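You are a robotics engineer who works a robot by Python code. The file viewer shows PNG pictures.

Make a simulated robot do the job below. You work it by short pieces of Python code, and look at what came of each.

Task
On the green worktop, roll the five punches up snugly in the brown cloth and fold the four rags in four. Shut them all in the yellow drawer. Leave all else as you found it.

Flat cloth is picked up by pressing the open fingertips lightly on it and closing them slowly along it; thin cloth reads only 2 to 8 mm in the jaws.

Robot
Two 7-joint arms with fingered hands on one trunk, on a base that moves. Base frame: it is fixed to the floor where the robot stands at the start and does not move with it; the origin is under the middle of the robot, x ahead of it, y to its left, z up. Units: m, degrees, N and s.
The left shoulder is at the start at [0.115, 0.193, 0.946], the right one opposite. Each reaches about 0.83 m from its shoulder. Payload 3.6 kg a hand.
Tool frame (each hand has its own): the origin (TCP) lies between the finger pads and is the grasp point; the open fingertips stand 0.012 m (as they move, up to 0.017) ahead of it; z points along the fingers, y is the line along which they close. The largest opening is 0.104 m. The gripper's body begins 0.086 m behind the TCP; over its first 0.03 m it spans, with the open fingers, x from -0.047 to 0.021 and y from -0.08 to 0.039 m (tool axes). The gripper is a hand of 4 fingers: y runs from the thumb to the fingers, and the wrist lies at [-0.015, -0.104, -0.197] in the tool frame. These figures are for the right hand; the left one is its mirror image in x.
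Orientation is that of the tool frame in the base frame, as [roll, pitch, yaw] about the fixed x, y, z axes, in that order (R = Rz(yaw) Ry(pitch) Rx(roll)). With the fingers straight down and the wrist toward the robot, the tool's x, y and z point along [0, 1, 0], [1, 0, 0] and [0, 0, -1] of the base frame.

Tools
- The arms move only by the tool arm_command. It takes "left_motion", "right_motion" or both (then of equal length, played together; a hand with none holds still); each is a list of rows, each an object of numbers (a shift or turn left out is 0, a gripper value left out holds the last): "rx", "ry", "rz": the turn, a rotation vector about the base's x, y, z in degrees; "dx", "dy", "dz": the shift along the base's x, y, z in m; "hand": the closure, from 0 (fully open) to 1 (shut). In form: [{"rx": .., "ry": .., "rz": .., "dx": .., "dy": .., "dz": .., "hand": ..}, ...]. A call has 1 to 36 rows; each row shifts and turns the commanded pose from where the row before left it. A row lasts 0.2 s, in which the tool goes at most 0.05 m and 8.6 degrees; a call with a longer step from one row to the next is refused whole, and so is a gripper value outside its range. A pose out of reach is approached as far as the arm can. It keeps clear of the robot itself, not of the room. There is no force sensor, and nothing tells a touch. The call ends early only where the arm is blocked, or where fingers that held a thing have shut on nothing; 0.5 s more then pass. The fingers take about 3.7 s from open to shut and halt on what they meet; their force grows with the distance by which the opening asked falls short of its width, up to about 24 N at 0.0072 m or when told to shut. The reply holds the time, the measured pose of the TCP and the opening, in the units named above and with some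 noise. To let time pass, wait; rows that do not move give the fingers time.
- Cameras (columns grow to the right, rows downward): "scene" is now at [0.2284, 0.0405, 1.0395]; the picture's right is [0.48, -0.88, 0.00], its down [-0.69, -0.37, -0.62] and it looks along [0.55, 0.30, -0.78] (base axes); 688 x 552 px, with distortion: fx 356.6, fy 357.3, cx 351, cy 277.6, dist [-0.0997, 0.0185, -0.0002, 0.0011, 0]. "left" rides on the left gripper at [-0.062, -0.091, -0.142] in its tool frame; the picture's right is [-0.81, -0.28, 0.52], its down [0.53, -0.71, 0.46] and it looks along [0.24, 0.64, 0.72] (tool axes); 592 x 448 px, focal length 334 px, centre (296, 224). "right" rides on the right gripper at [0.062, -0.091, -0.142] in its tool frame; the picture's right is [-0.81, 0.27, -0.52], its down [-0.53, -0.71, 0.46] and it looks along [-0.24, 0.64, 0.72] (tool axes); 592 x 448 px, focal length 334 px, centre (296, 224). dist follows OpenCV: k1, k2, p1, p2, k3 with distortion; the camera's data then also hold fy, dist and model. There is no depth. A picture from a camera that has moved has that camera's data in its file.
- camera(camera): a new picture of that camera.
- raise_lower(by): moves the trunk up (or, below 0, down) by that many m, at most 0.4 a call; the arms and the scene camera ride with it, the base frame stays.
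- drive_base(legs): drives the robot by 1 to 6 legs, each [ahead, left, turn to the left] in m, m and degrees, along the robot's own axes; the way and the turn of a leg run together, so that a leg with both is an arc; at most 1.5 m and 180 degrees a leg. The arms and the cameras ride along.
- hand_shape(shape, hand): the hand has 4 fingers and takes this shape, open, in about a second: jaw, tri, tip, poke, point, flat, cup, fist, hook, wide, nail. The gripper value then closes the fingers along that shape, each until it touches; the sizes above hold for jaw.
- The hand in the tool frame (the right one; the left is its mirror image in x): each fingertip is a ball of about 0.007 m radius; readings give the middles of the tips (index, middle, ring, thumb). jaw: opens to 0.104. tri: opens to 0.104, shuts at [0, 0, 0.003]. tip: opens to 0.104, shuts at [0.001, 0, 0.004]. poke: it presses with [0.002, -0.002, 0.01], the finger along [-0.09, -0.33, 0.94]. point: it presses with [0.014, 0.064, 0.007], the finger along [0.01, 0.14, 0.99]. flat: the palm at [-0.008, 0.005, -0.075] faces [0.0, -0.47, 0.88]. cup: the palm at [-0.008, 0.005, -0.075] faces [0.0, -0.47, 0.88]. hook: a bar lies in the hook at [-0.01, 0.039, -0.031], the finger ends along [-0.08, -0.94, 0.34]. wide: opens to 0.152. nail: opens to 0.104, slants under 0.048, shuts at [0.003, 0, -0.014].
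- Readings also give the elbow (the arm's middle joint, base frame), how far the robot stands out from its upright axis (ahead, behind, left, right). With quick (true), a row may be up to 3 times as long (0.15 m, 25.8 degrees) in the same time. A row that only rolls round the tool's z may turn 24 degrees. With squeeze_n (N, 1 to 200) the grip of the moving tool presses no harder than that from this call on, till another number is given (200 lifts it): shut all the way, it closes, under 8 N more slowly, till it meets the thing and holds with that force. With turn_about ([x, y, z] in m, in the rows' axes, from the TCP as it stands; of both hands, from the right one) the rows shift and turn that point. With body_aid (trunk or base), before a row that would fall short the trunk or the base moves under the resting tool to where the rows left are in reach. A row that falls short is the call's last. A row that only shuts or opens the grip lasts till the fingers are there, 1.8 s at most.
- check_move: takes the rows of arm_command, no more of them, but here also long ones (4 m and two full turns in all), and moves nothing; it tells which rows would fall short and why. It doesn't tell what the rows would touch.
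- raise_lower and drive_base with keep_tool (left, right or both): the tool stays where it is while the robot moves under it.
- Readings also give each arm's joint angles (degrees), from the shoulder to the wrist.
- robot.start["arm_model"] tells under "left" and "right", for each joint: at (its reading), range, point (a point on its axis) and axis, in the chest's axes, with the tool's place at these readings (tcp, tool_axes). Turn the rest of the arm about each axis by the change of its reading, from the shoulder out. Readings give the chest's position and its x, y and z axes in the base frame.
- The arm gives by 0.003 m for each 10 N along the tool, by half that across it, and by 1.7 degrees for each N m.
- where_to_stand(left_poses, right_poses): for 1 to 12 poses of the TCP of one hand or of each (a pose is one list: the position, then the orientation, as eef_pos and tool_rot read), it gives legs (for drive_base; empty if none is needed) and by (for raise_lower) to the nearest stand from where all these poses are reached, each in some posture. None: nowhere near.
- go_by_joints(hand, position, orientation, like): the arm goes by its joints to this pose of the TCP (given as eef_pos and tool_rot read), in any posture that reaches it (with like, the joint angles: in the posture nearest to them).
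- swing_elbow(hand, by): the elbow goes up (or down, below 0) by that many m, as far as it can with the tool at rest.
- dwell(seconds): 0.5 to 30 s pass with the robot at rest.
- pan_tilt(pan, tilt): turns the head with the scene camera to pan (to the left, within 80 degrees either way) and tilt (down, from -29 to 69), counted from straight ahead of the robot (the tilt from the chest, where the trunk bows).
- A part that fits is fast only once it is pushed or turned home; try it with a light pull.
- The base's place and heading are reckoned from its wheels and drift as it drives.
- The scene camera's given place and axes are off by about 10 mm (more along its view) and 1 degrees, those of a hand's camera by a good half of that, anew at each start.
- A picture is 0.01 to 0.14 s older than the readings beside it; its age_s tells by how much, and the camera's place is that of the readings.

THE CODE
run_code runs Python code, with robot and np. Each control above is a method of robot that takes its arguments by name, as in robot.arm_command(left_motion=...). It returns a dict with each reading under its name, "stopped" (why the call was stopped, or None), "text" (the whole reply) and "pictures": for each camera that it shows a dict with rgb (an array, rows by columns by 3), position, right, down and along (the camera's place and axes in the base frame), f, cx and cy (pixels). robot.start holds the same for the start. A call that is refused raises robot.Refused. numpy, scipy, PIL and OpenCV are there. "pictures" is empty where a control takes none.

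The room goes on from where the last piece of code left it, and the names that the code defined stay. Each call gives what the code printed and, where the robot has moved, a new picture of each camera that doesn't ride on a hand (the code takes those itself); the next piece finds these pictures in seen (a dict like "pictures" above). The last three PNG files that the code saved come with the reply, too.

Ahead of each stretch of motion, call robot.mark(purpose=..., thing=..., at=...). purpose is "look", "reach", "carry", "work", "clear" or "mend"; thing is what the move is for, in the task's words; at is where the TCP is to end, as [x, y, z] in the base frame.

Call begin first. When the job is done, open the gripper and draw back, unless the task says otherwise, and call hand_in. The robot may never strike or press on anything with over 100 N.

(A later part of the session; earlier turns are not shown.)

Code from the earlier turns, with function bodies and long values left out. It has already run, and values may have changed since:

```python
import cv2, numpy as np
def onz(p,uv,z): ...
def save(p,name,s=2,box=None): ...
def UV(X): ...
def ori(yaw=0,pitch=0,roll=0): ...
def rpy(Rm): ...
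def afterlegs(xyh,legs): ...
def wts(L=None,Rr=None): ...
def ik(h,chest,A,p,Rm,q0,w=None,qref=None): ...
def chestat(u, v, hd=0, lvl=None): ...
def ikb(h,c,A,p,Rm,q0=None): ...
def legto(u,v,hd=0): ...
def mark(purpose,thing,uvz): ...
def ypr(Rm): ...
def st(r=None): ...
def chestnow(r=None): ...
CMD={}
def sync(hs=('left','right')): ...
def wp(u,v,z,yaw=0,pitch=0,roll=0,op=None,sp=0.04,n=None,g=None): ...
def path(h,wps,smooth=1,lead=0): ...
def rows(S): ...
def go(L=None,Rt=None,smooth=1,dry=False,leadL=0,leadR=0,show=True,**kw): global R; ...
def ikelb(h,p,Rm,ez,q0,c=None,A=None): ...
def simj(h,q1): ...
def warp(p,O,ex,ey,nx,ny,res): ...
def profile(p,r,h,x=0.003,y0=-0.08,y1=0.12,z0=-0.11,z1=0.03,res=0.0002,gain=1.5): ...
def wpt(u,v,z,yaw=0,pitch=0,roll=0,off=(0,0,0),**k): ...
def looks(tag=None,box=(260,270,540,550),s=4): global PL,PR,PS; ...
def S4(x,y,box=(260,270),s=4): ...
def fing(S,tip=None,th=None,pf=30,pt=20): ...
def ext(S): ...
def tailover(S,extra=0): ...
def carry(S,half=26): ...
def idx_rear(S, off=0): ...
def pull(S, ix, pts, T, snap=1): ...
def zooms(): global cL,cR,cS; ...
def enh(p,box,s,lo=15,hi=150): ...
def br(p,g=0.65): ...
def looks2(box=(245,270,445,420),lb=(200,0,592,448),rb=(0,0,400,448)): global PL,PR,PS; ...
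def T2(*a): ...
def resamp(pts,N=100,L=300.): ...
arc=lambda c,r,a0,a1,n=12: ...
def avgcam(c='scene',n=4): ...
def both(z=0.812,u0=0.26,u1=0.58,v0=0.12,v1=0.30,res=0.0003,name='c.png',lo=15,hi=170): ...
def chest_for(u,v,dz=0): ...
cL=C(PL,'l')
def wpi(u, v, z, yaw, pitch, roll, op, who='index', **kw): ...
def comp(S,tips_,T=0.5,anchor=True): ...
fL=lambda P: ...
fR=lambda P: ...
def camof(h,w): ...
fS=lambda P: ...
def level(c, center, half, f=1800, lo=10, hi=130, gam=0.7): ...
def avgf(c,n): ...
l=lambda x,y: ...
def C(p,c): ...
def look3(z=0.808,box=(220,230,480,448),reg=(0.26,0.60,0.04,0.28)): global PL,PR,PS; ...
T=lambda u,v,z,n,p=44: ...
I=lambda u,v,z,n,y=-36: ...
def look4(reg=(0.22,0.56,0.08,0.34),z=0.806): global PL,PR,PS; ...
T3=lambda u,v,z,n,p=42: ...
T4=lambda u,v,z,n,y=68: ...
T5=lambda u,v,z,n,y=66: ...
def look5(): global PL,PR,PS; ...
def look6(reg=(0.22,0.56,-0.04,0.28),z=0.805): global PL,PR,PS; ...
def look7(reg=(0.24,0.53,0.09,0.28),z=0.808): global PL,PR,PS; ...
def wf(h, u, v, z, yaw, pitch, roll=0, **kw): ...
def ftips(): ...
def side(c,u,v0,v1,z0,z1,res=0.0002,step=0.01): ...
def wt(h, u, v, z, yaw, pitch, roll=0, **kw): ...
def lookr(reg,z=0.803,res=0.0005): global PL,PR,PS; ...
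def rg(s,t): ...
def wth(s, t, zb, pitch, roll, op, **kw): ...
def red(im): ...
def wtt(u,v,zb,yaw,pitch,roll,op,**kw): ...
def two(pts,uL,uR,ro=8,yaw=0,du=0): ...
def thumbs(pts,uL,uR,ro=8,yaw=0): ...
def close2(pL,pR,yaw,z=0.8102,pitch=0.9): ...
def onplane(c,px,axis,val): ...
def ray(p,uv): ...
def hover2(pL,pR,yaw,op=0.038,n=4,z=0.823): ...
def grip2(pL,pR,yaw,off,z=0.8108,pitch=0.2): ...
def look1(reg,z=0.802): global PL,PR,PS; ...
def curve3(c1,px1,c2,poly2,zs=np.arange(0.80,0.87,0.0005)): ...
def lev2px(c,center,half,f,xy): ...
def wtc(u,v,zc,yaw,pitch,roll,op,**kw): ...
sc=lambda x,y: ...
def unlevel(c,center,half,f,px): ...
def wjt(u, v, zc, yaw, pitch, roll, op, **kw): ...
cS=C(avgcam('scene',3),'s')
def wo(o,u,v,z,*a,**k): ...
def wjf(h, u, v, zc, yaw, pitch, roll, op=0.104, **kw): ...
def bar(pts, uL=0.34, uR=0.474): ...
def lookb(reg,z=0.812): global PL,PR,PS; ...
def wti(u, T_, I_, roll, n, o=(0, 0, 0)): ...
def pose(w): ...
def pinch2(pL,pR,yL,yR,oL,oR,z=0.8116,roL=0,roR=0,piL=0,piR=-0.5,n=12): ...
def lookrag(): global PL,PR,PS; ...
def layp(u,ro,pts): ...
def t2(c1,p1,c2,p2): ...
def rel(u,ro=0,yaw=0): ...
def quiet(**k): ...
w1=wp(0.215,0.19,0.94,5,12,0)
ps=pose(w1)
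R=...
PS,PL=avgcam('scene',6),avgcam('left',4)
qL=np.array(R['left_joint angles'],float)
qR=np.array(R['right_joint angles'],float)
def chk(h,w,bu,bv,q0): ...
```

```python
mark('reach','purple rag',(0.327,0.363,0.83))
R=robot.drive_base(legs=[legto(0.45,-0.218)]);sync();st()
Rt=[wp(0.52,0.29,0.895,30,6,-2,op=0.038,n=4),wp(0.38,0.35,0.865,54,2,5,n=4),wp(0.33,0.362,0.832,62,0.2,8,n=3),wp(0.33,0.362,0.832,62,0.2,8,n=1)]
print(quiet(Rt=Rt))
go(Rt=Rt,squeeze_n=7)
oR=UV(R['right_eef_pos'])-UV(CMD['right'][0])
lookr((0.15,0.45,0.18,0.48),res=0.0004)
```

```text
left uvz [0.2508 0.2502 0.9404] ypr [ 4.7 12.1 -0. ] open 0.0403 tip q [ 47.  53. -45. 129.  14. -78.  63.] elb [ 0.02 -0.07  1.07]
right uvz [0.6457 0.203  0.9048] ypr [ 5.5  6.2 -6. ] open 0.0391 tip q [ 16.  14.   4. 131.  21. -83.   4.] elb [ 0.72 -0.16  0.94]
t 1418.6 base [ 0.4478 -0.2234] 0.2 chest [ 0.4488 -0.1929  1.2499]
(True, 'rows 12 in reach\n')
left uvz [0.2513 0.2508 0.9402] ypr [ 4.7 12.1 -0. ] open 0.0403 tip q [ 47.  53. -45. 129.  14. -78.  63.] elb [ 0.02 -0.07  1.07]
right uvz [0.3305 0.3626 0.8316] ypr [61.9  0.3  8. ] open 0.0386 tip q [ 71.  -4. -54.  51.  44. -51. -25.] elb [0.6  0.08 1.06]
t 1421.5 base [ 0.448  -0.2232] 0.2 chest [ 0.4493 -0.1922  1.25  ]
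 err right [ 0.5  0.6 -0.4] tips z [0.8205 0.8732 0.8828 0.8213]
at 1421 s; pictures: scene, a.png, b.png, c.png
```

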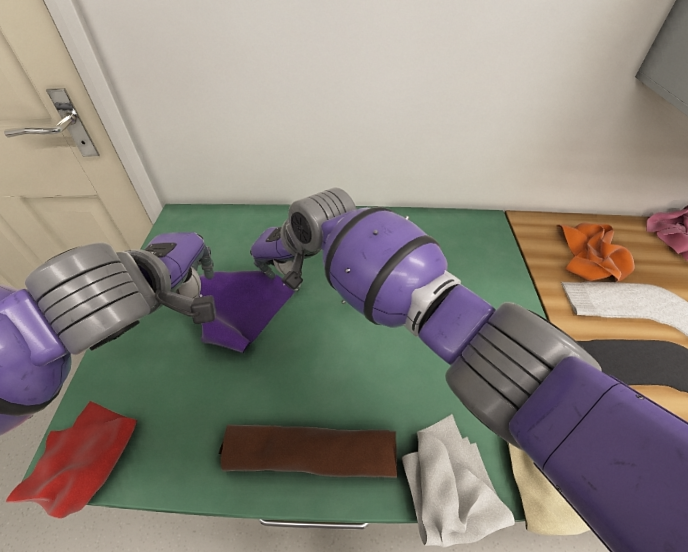

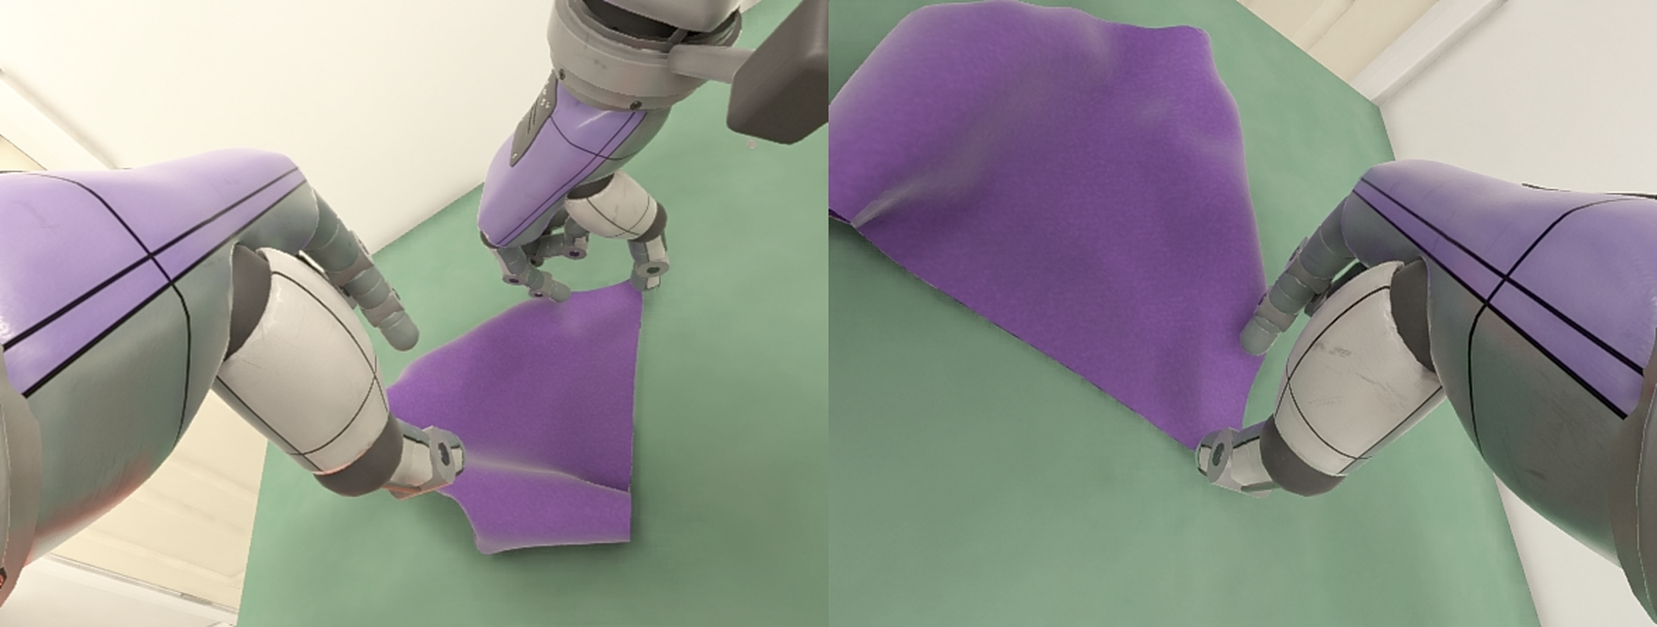

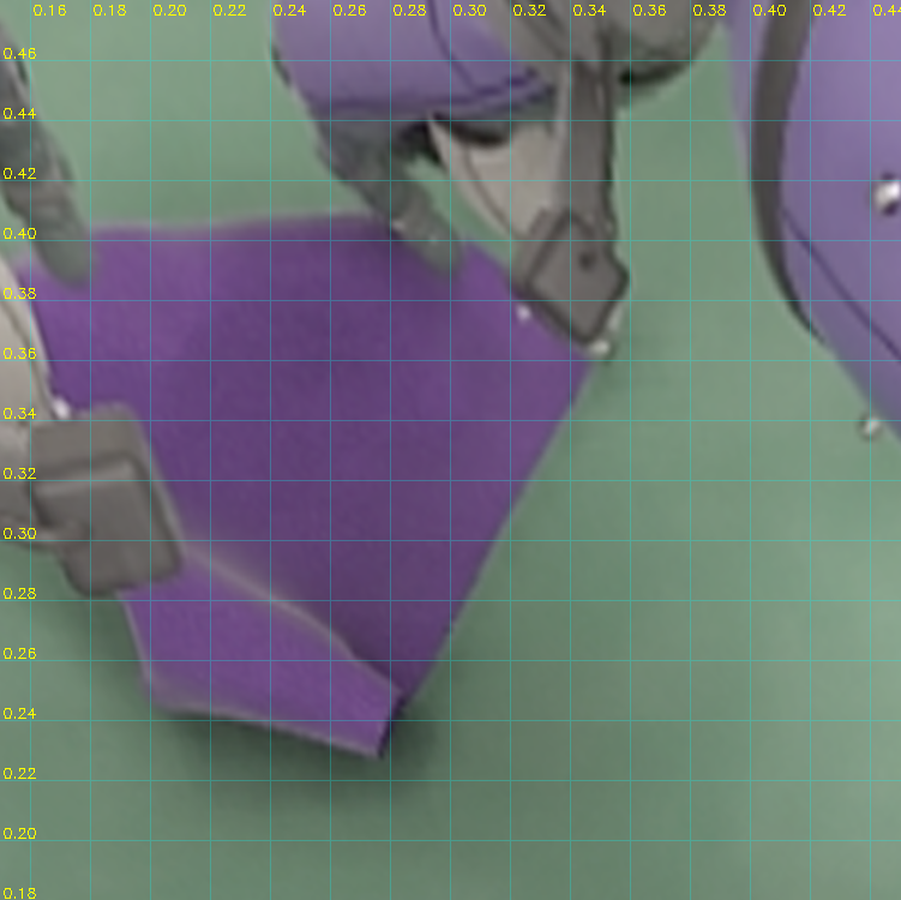

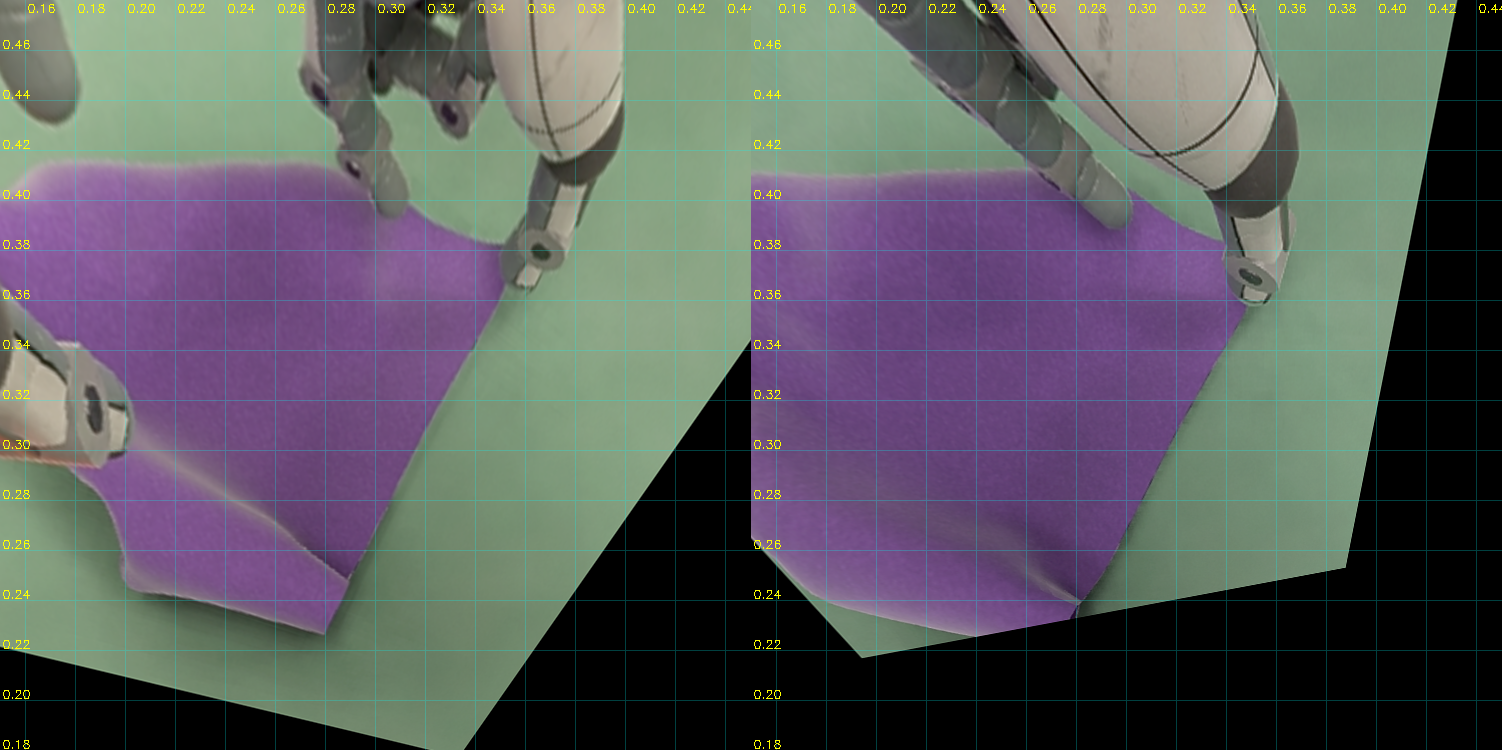

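```python
mark('reach','purple rag',(0.317,0.360,0.8106))
def pinch1(h,p,yaw,roll,o,z=0.8106,pitch=0.3,n=10,op=None,shift=(0,0),na=3):
    k='L' if h=='left' else 'Rt'
    go(**{k:[wo(o,*p,z+0.007,yaw,pitch,roll,op=op,n=na),wo(o,*p,z,yaw,pitch,roll,n=2),wo(o,*p,z,yaw,pitch,roll,n=1)]},smooth=0,squeeze_n=7,show=False);ftips()
    q=np.array(p)+shift
    try: go(**{k:[wo(o,*q,z-0.001,yaw,pitch,roll,g=1,n=n),wo(o,*q,z+0.0005,yaw,pitch,roll,g=1,n=2)]},smooth=0,squeeze_n=7)
    except RuntimeError as e: print(e)
    ftips()
pinch1('right',(0.317,0.360),80,10,oR,op=0.038)
lookb((0.15,0.45,0.18,0.48),z=0.803)
```

```text
left [[0.2485, 0.2774, 0.9424], [0.2439, 0.2359, 0.9865], [0.2277, 0.2299, 0.9927], [0.2533, 0.224, 0.9315]]
right [[0.2899, 0.3647, 0.8085], [0.3213, 0.359, 0.8612], [0.3262, 0.3737, 0.8713], [0.3436, 0.3557, 0.8093]]
left uvz [0.2512 0.2506 0.9402] ypr [ 4.7 12.1 -0. ] open 0.0403 tip q [ 47.  53. -45. 129.  14. -78.  63.] elb [ 0.02 -0.07  1.07]
right uvz [0.3171 0.3604 0.8119] ypr [80.   0.5  9.9] open 0.009 tip q [ 81.  -7. -75.  32.  84. -42. -57.] elb [0.57 0.1  1.1 ]
t 1426.0 base [ 0.448  -0.2232] 0.2 chest [ 0.4493 -0.1924  1.25  ]
 err right [0.6 1.  0.4] tips z [0.8017 0.8642 0.8749 0.8033]
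left [[0.2486, 0.2776, 0.9421], [0.244, 0.2361, 0.9862], [0.2278, 0.2301, 0.9924], [0.2534, 0.2242, 0.9312]]
right [[0.3101, 0.3606, 0.8087], [0.3188, 0.3573, 0.8712], [0.3251, 0.3729, 0.8819], [0.3254, 0.3582, 0.8103]]
at 1426 s; pictures: scene, a.png, b.png
```

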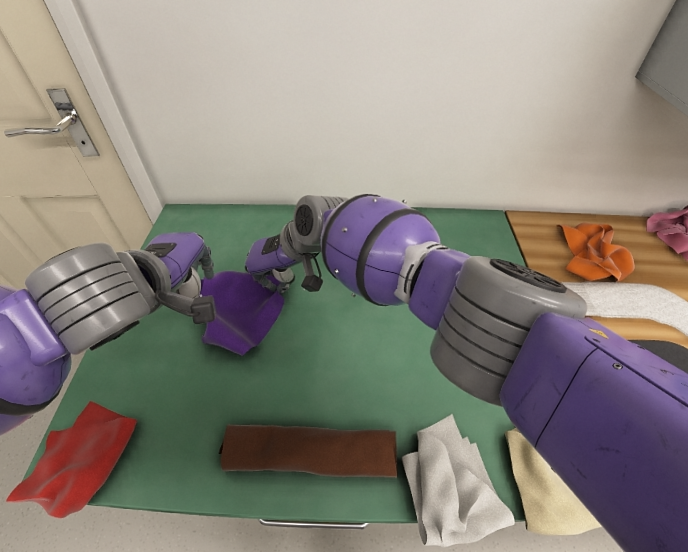

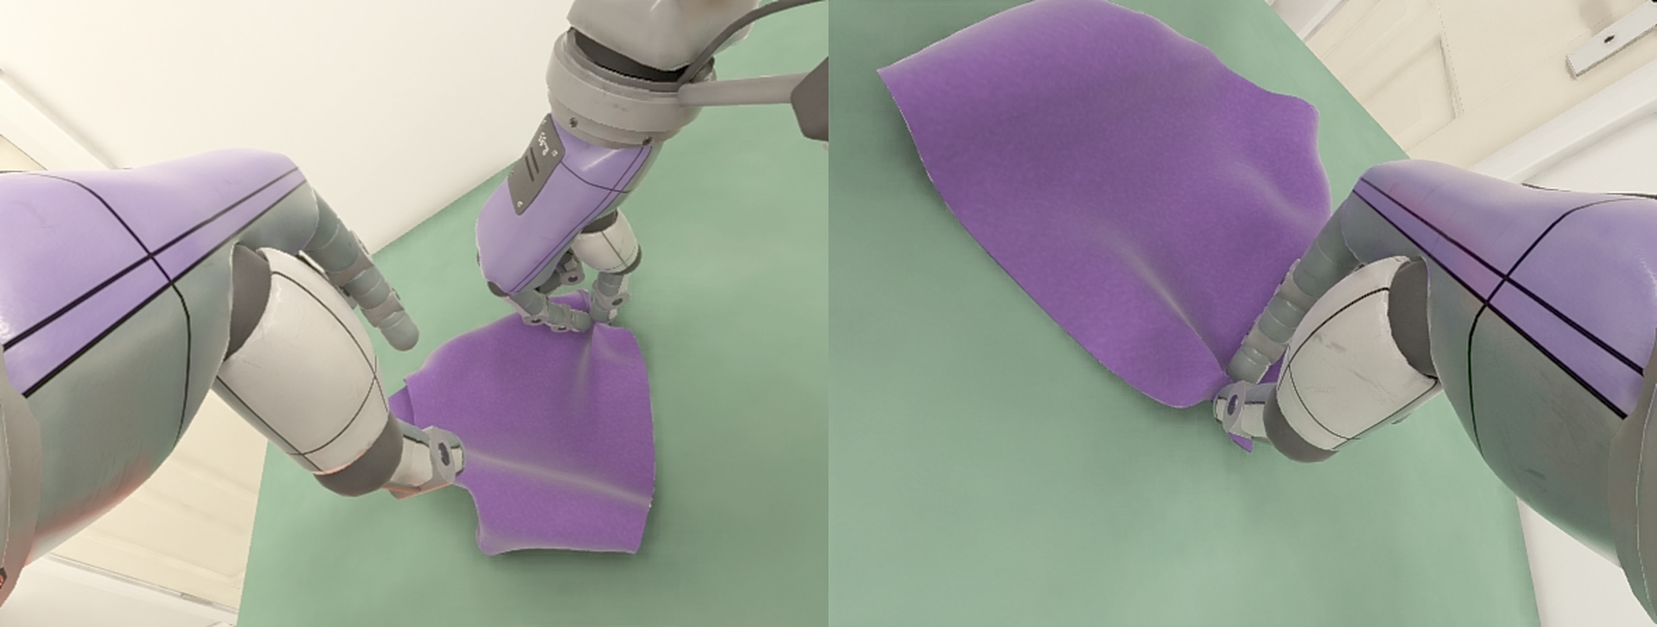

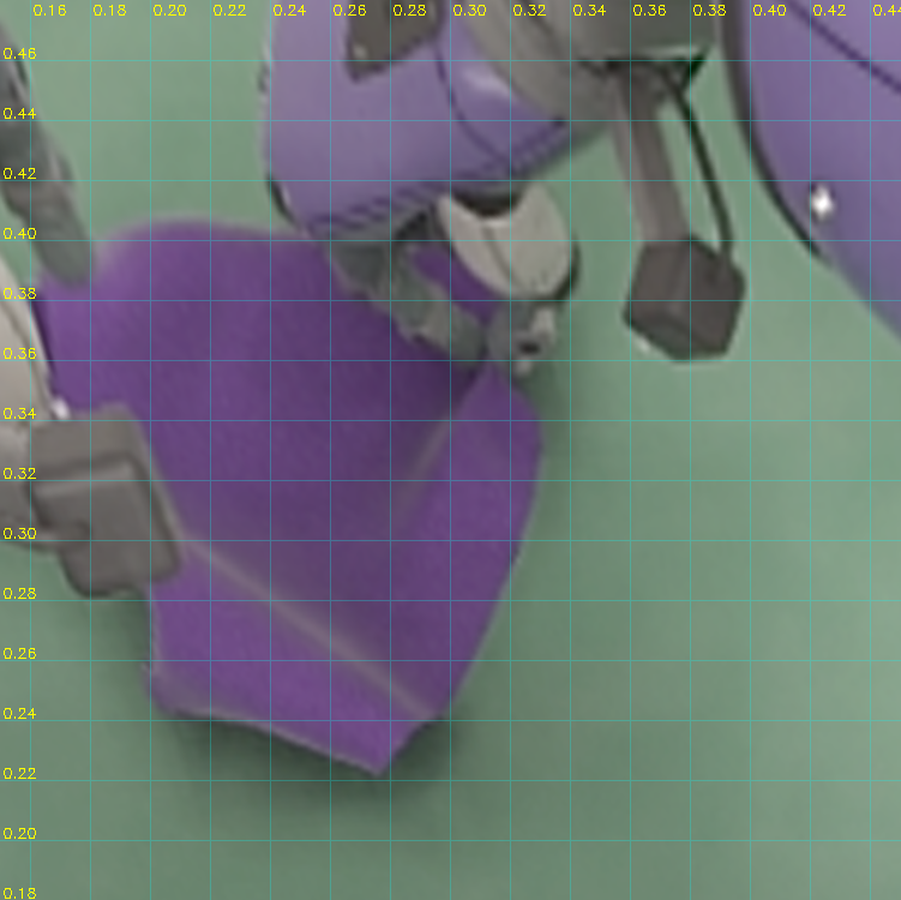

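```python
mark('mend','purple rag',(0.58,0.37,0.90))
Rt=[wp(0.325,0.362,0.845,80,0,10,n=3),wp(0.40,0.372,0.89,76,5,10,n=4),wp(0.58,0.375,0.90,72,10,10,n=6)]
go(Rt=Rt,squeeze_n=8)
lookb((0.15,0.7,0.14,0.50),z=0.803)
```

```text
left uvz [0.2514 0.2506 0.9403] ypr [ 4.7 12.1 -0. ] open 0.0403 tip q [ 47.  53. -45. 129.  14. -78.  63.] elb [ 0.02 -0.07  1.07]
right uvz [0.5808 0.3757 0.9002] ypr [71.8 10.2  9.8] open 0.0061 tip q [ 80.  40. -69.  72. 102. -45. -61.] elb [0.82 0.05 1.12]
t 1429.0 base [ 0.448  -0.2232] 0.2 chest [ 0.4496 -0.1924  1.2501]
 err right [0.8 0.7 0.2] tips z [0.8914 0.9471 0.9571 0.8892]
at 1429 s; pictures: scene, a.png, b.png
```

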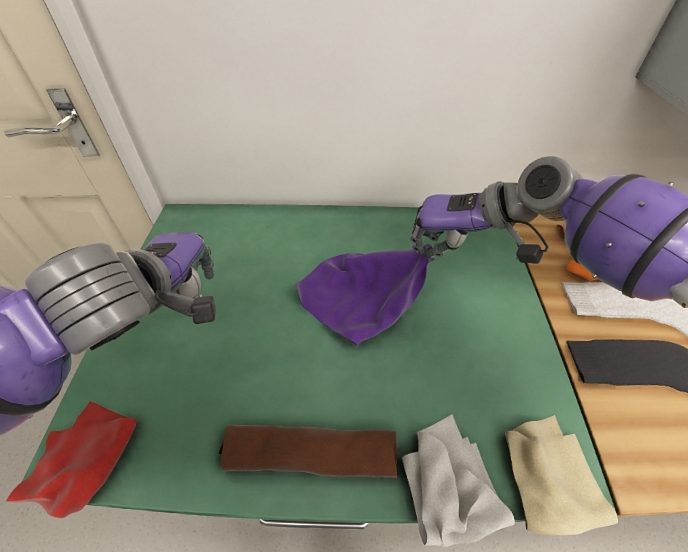

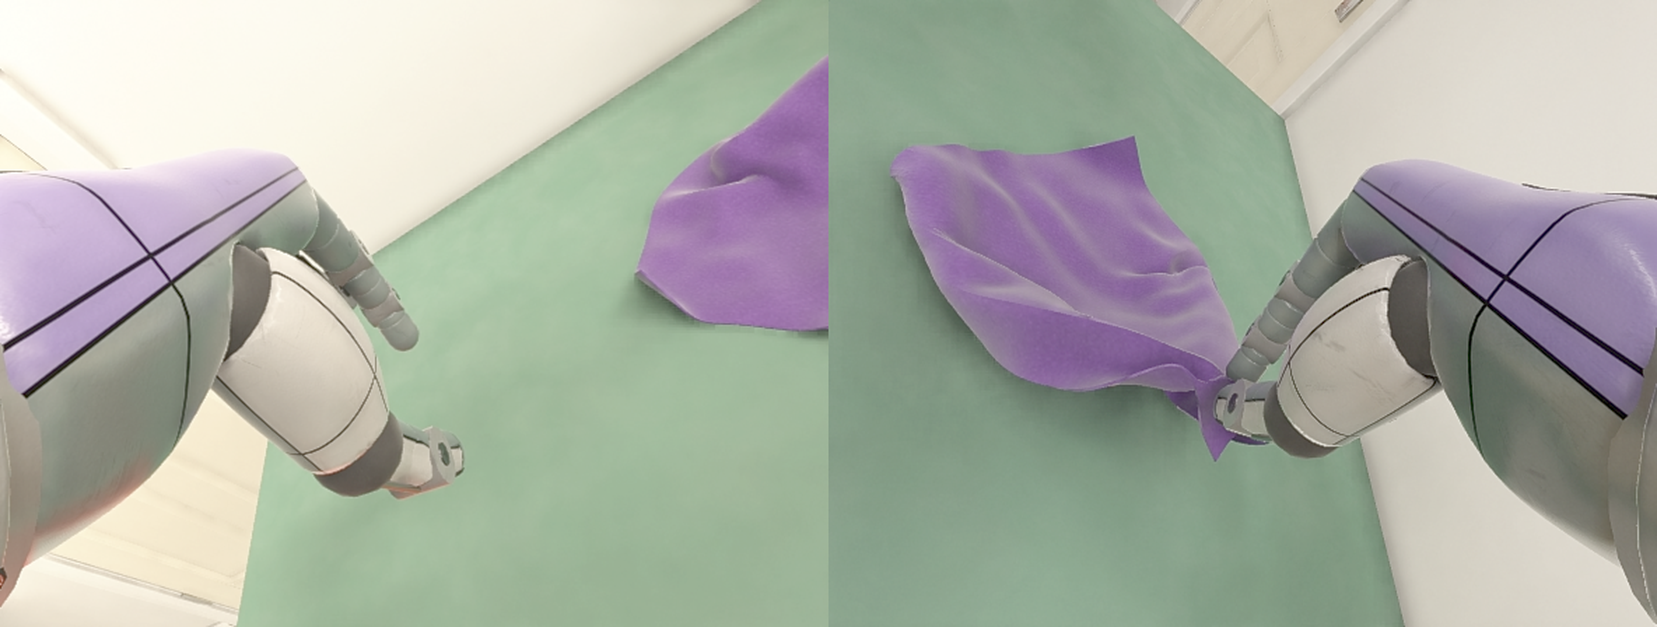

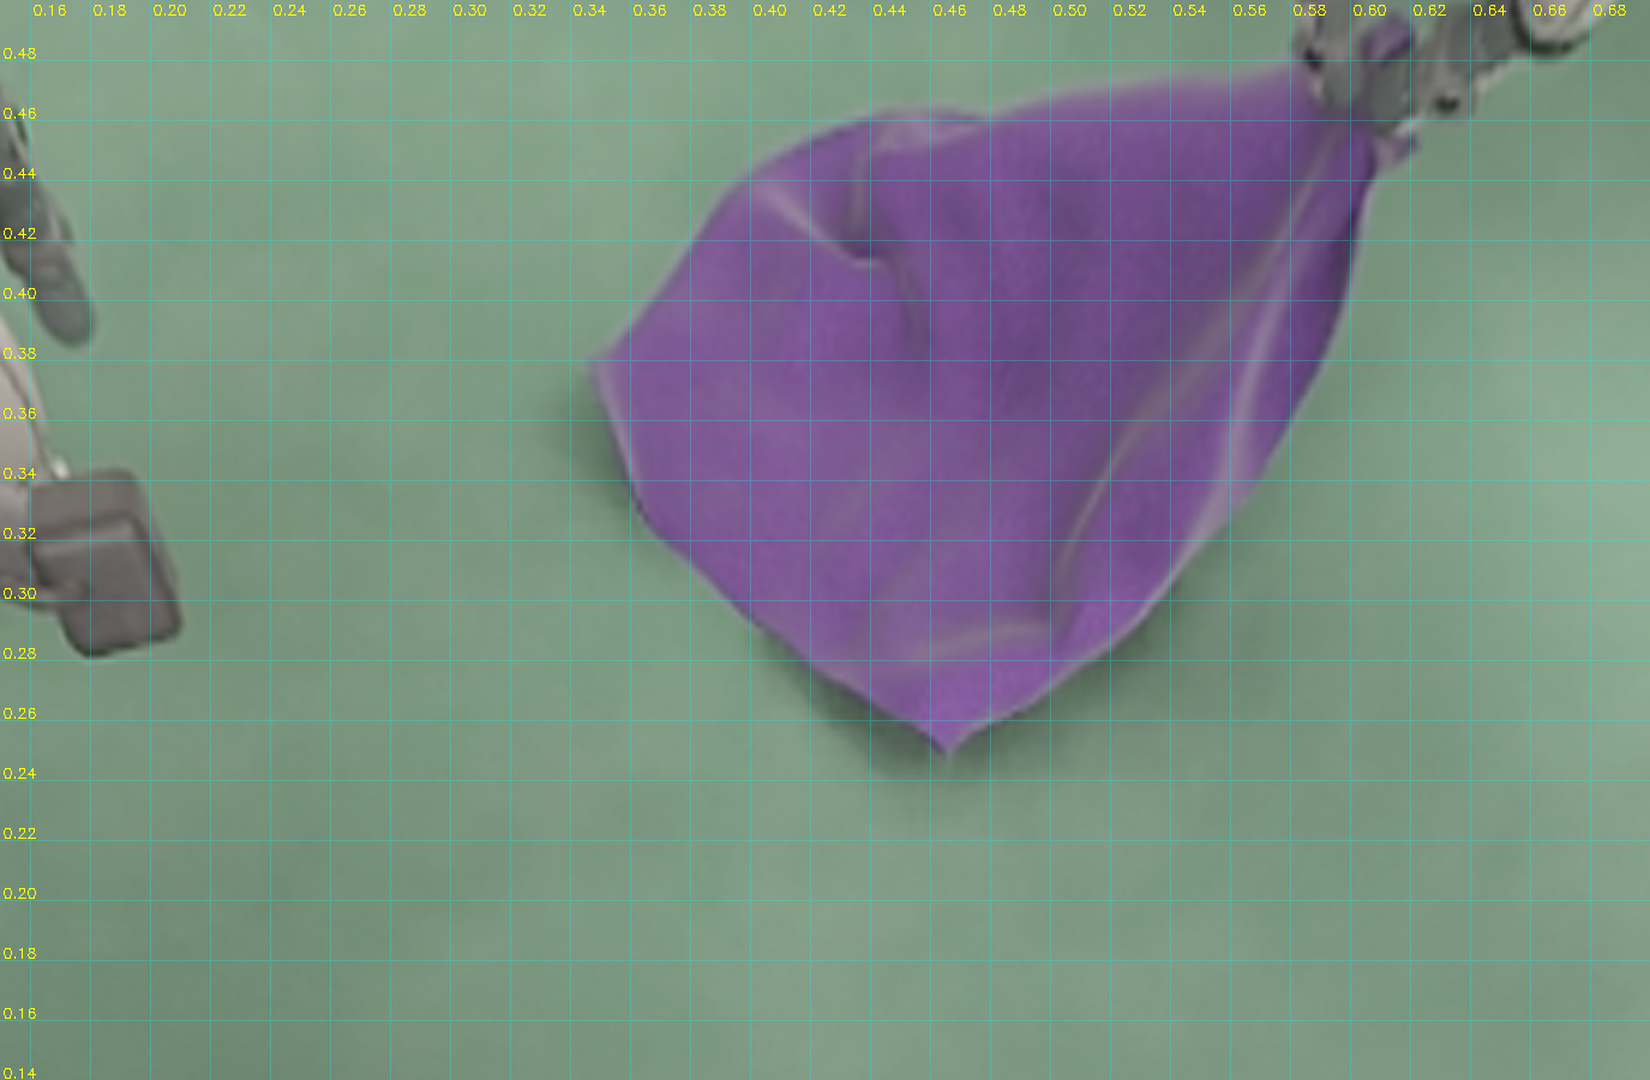

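```python
qR=np.array(R['right_joint angles'],float)
for w in [wp(0.52,0.35,1.0,60,25,8),wp(0.48,0.33,1.10,45,42,5),wp(0.46,0.32,1.17,35,55,0),wp(0.46,0.32,1.17,60,55,0)]:
    q,e,pts=ikb('right',*chestnow(),w['p'],w['R'],qR);print(np.round(q),round(e,1),np.round(UV(pts[3]),2))
Rt=[wp(0.55,0.36,0.99,62,24,8,n=3),wp(0.51,0.34,1.09,50,40,5,n=3),wp(0.48,0.33,1.17,42,52,0,n=3)]
print(quiet(Rt=Rt))
```

```text
[ 62.  38. -39.  98.  73. -47. -28.] 0.0 [0.82 0.01 1.06]
[ 61.  41. -40. 118.  39. -38.  17.] 0.0 [0.83 0.01 1.07]
[ 58.  35. -37. 126.  17. -41.  35.] 0.0 [0.81 0.01 1.05]
[ 57.  29. -21. 109.  85. -43. -29.] 0.0 [0.78 0.02 1.04]
(True, 'rows 9 in reach\n')
at 1429 s; pictures: scene
```

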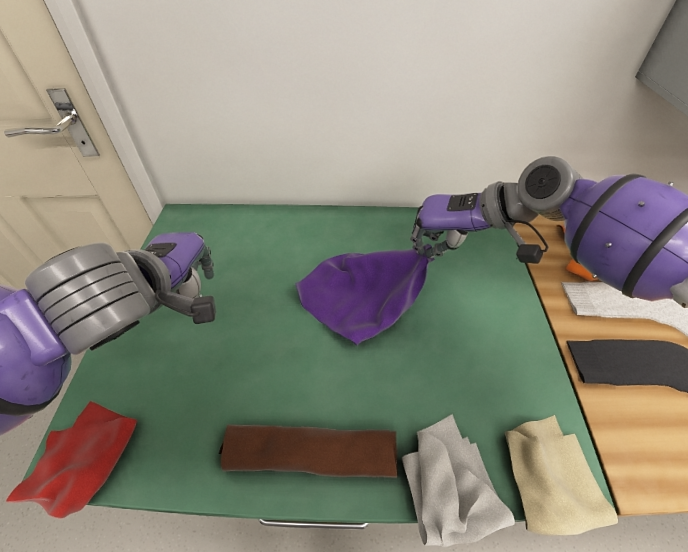

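```python
mark('mend','purple rag',(0.48,0.33,1.16))
Rt=[wp(0.55,0.36,0.99,62,24,8,n=4),wp(0.51,0.34,1.09,50,40,5,n=4),wp(0.48,0.33,1.16,42,52,0,n=4)]
go(Rt=Rt,squeeze_n=9)
```

```text
left uvz [0.2513 0.2508 0.9403] ypr [ 4.7 12.1 -0. ] open 0.0403 tip q [ 47.  53. -45. 129.  14. -78.  63.] elb [ 0.02 -0.07  1.07]
right uvz [0.4809 0.3309 1.1605] ypr [41.8 52.  -0. ] open 0.0049 tip q [ 65.  45. -42. 120.  36. -30.  29.] elb [0.85 0.01 1.09]
t 1432.3 base [ 0.448  -0.2232] 0.2 chest [ 0.4494 -0.192   1.2496]
 err right [0.9 0.9 0.5] tips z [1.1577 1.1852 1.1878 1.1468]
at 1433 s; pictures: scene
```

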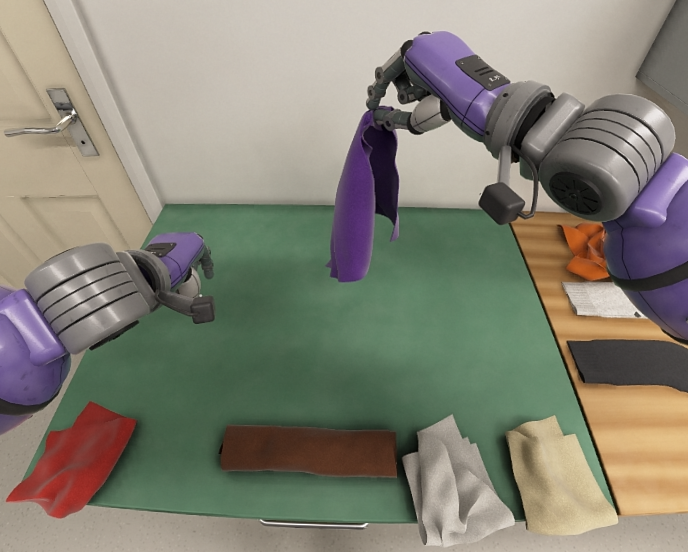

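```python
PS,PL,PR=avgcam('scene',3),avgcam('left',2),avgcam('right',2);zooms()
save(np.hstack([br(PL)['rgb'],br(PR)['rgb']]),'a.png',1.4)
save(br(PS)['rgb'],'c.png',4,(270,90,500,350))
```

```text
at 1435 s; pictures: a.png, c.png
```

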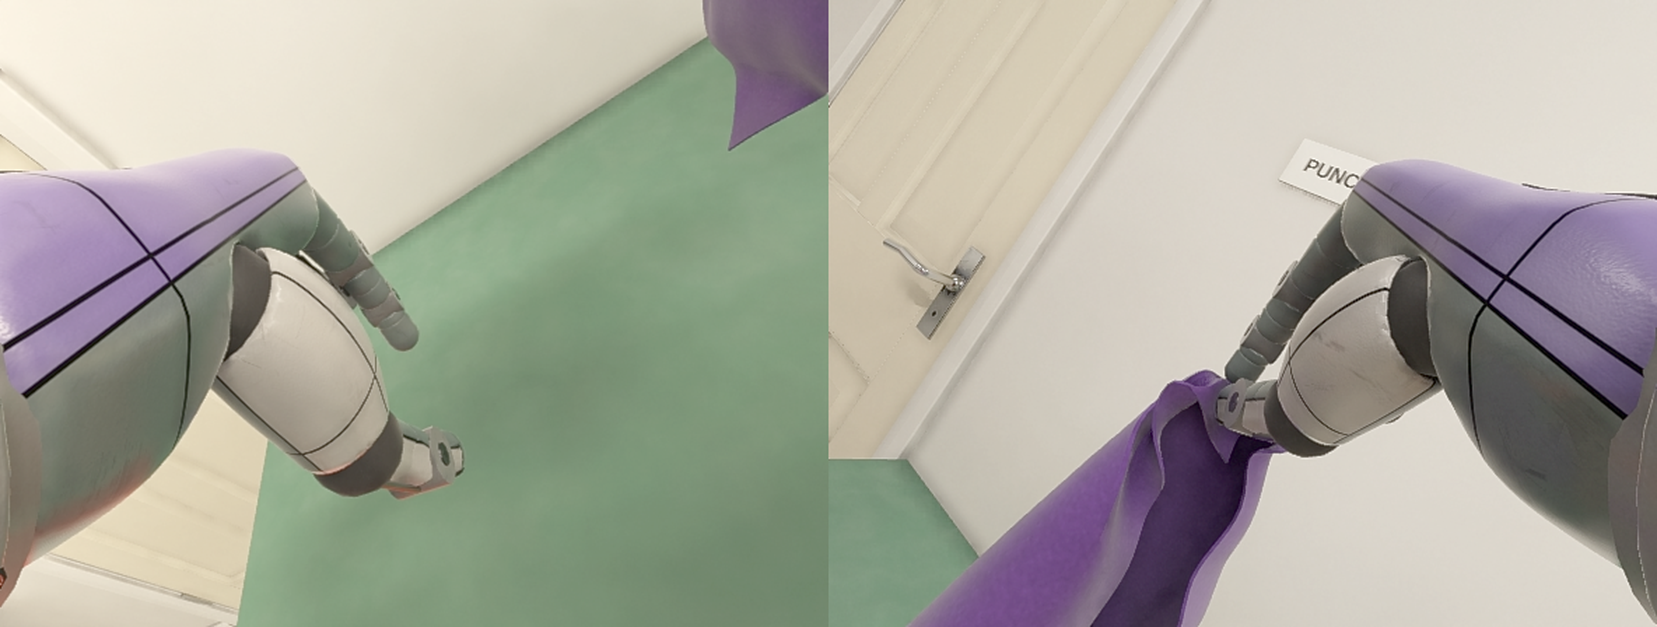

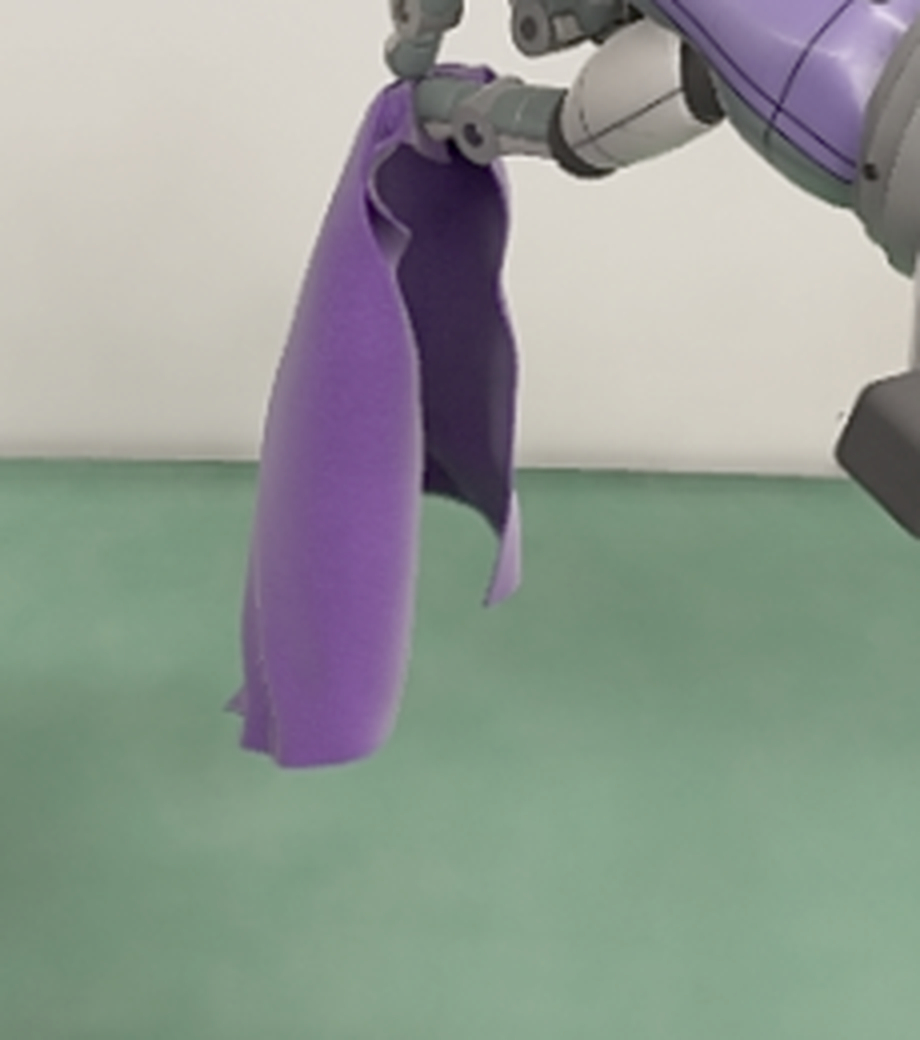

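```python
print(t2(cS,(270+226/4,90+711/4),cL,(730/1.4,150/1.4)))
G=np.array(R['right_eef_pos'])
def atdist(c,px,G,d):
    a=np.array(c['position']);dd=onz(c,np.array(px,float),0.5).ravel()-a;dd/=np.linalg.norm(dd)
    b=dd@(a-G);disc=b*b-((a-G)@(a-G)-d*d)
    if disc<0: return 'min',UV(a-b*dd),np.sqrt((a-G)@(a-G)-b*b)
    return [np.round(UV(a+(-b+s*np.sqrt(disc))*dd),3) for s in (-1,1)]
for d in (0.23,0.245):
    print('Ca',d,atdist(cS,(270+488/4,90+605/4),G,d))
for d in (0.24,0.27):
    print('lobe',d,atdist(cS,(270+380/4,90+755/4),G,d),atdist(cS,(270+280/4,90+765/4),G,d))
print(UV(cS['position']))
```

```text
(array([0.412, 0.346, 0.886]), 0.0011)
Ca 0.23 [array([0.479, 0.102, 1.182]), array([0.518, 0.361, 0.935])]
Ca 0.245 [array([0.477, 0.088, 1.195]), array([0.52 , 0.374, 0.923])]
lobe 0.24 [array([0.464, 0.091, 1.16 ]), array([0.475, 0.291, 0.924])] [array([0.448, 0.093, 1.155]), array([0.438, 0.28 , 0.93 ])]
lobe 0.27 [array([0.462, 0.063, 1.193]), array([0.476, 0.319, 0.891])] [array([0.45 , 0.064, 1.189]), array([0.436, 0.309, 0.895])]
[ 0.456  -0.0527  1.3296]
at 1435 s; pictures: none, as the robot has not moved
```

```python
Rt=[wp(0.46,0.385,1.125,58,46,8,n=4),wp(0.455,0.405,1.075,70,38,14,n=3),wp(0.485,0.30,0.975,72,22,6,n=5),wp(0.525,0.175,0.87,72,10,0,n=6)]
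print(quiet(Rt=Rt))
mark('mend','purple rag',(0.525,0.175,0.87))
go(Rt=Rt,squeeze_n=9)
lookb((0.25,0.7,0.10,0.50),z=0.803)
```

```text
(True, 'rows 18 in reach\n')
left uvz [0.2513 0.2508 0.9404] ypr [ 4.7 12.1 -0. ] open 0.0403 tip q [ 47.  53. -45. 129.  14. -78.  63.] elb [ 0.02 -0.07  1.07]
right uvz [0.5263 0.1753 0.8704] ypr [71.9  9.8  0.1] open 0.0023 tip q [ 80.  57. -91. 114.  79. -28. -21.] elb [ 0.89 -0.01  1.14]
t 1438.7 base [ 0.448  -0.2232] 0.2 chest [ 0.4493 -0.1921  1.2496]
 err right [1.3 0.3 0.4] tips z [0.861  0.918  0.9239 0.8579]
at 1443 s; pictures: scene, a.png, b.png
```

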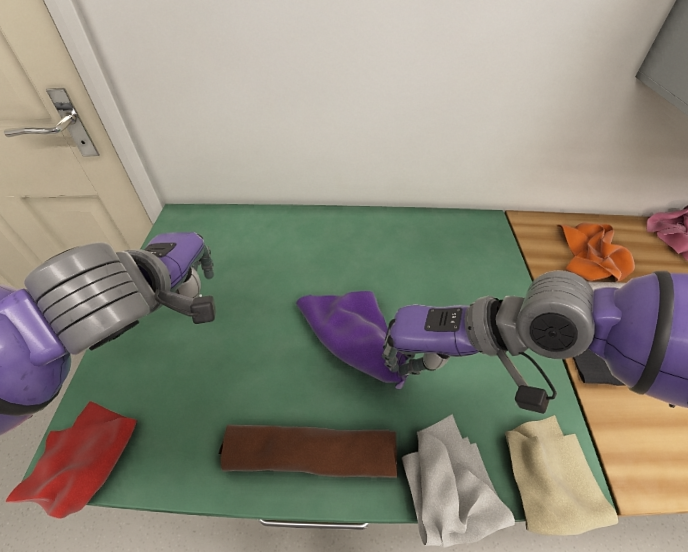

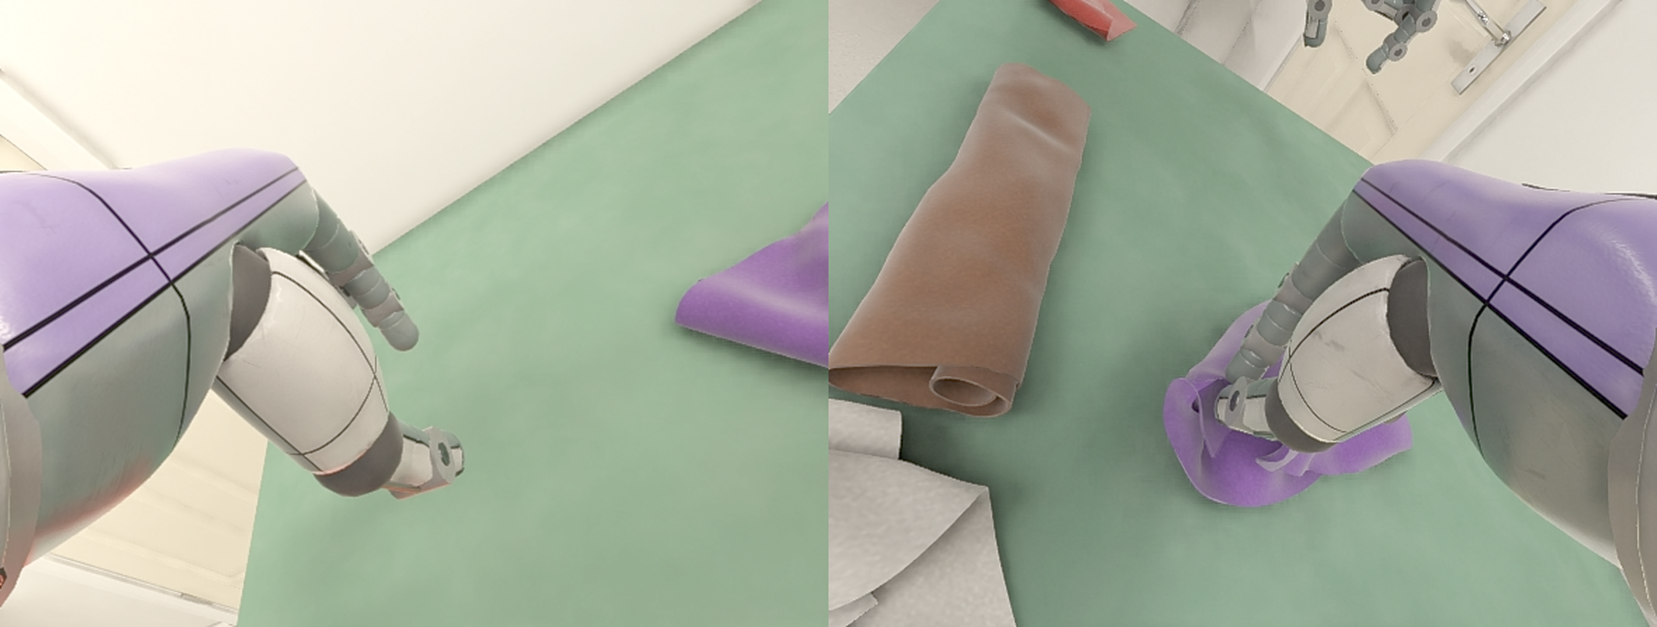

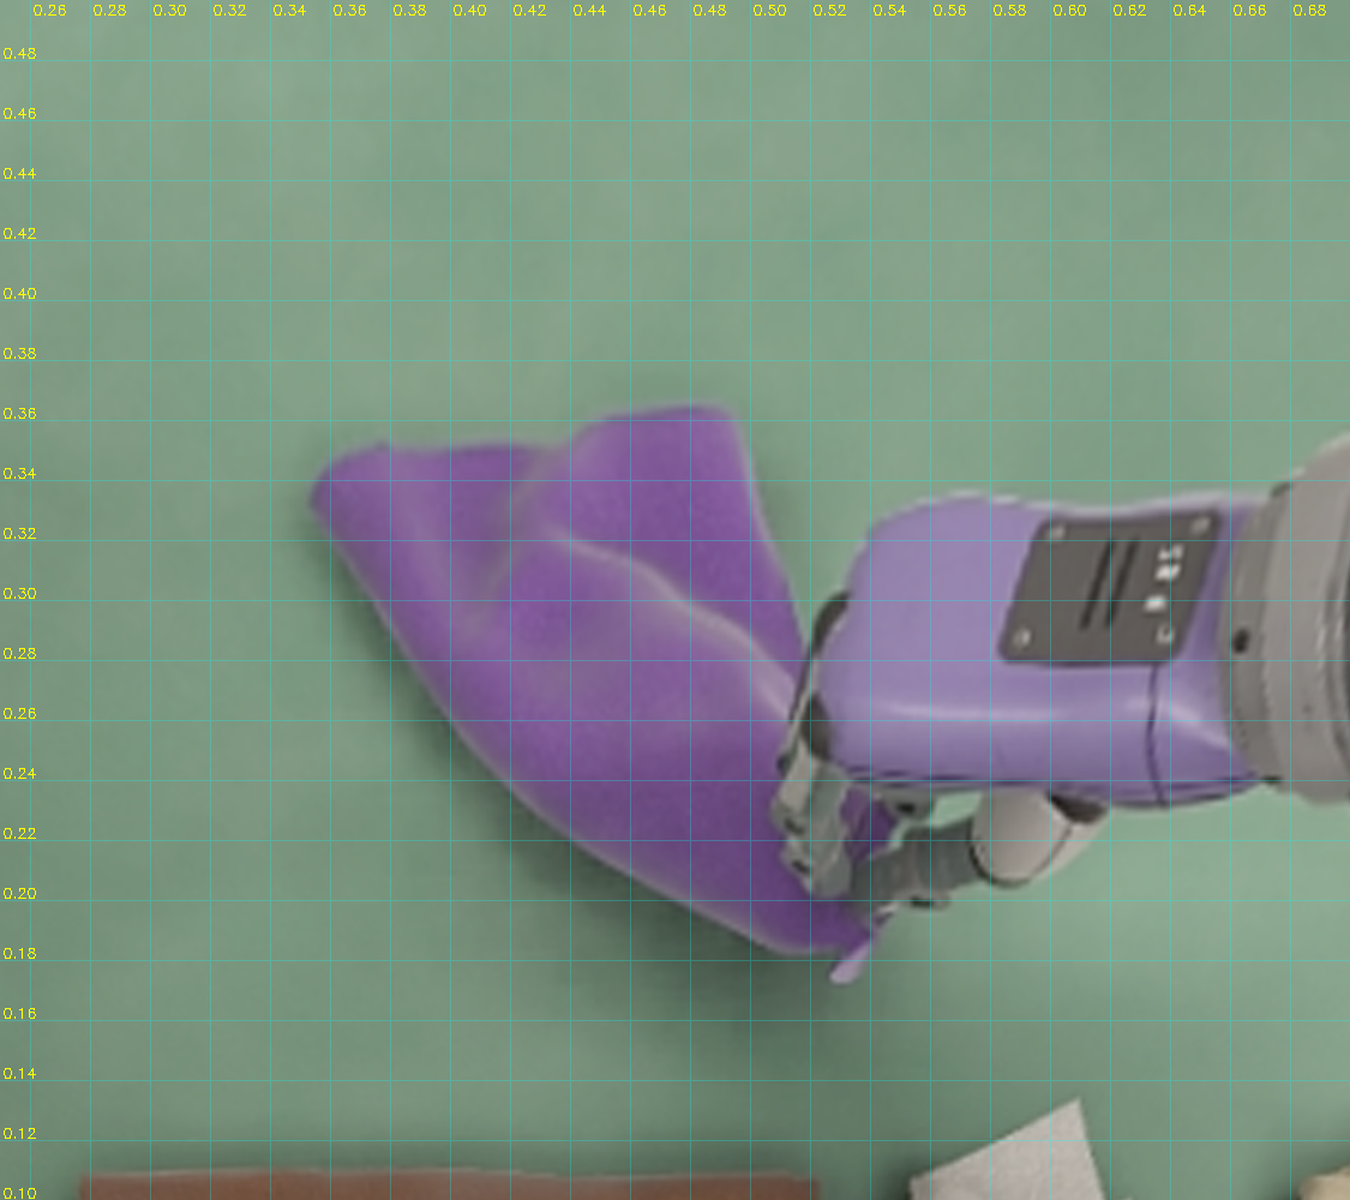

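```python
L=[wp(0.33,0.30,0.92,-25,8,6,op=0.042,n=4),wp(0.42,0.335,0.885,-55,3,12,n=4),wp(0.455,0.342,0.86,-65,0.3,12,n=3)]
print(quiet(L=L))
mark('reach','purple rag',(0.475,0.342,0.811))
go(L=L,squeeze_n=7)
oL=UV(R['left_eef_pos'])-UV(CMD['left'][0])
lookr((0.32,0.62,0.16,0.44),z=0.808,res=0.0004)
```

```text
(True, 'rows 11 in reach\n')
left uvz [0.4556 0.3418 0.8605] ypr [-65.1   0.5  12. ] open 0.0426 tip q [ 77.  14. -59.  53.  84. -62. -38.] elb [0.21 0.09 1.09]
right uvz [0.5258 0.1754 0.8707] ypr [71.9  9.8 -0. ] open 0.0023 tip q [ 80.  57. -91. 114.  79. -28. -22.] elb [ 0.89 -0.01  1.14]
t 1447.4 base [ 0.448  -0.2232] 0.2 chest [ 0.4489 -0.1922  1.2496]
 err left [ 0.6 -0.2  0.5] tips z [0.8497 0.8986 0.9019 0.8508]
at 1447 s; pictures: scene, a.png, b.png, c.png
```

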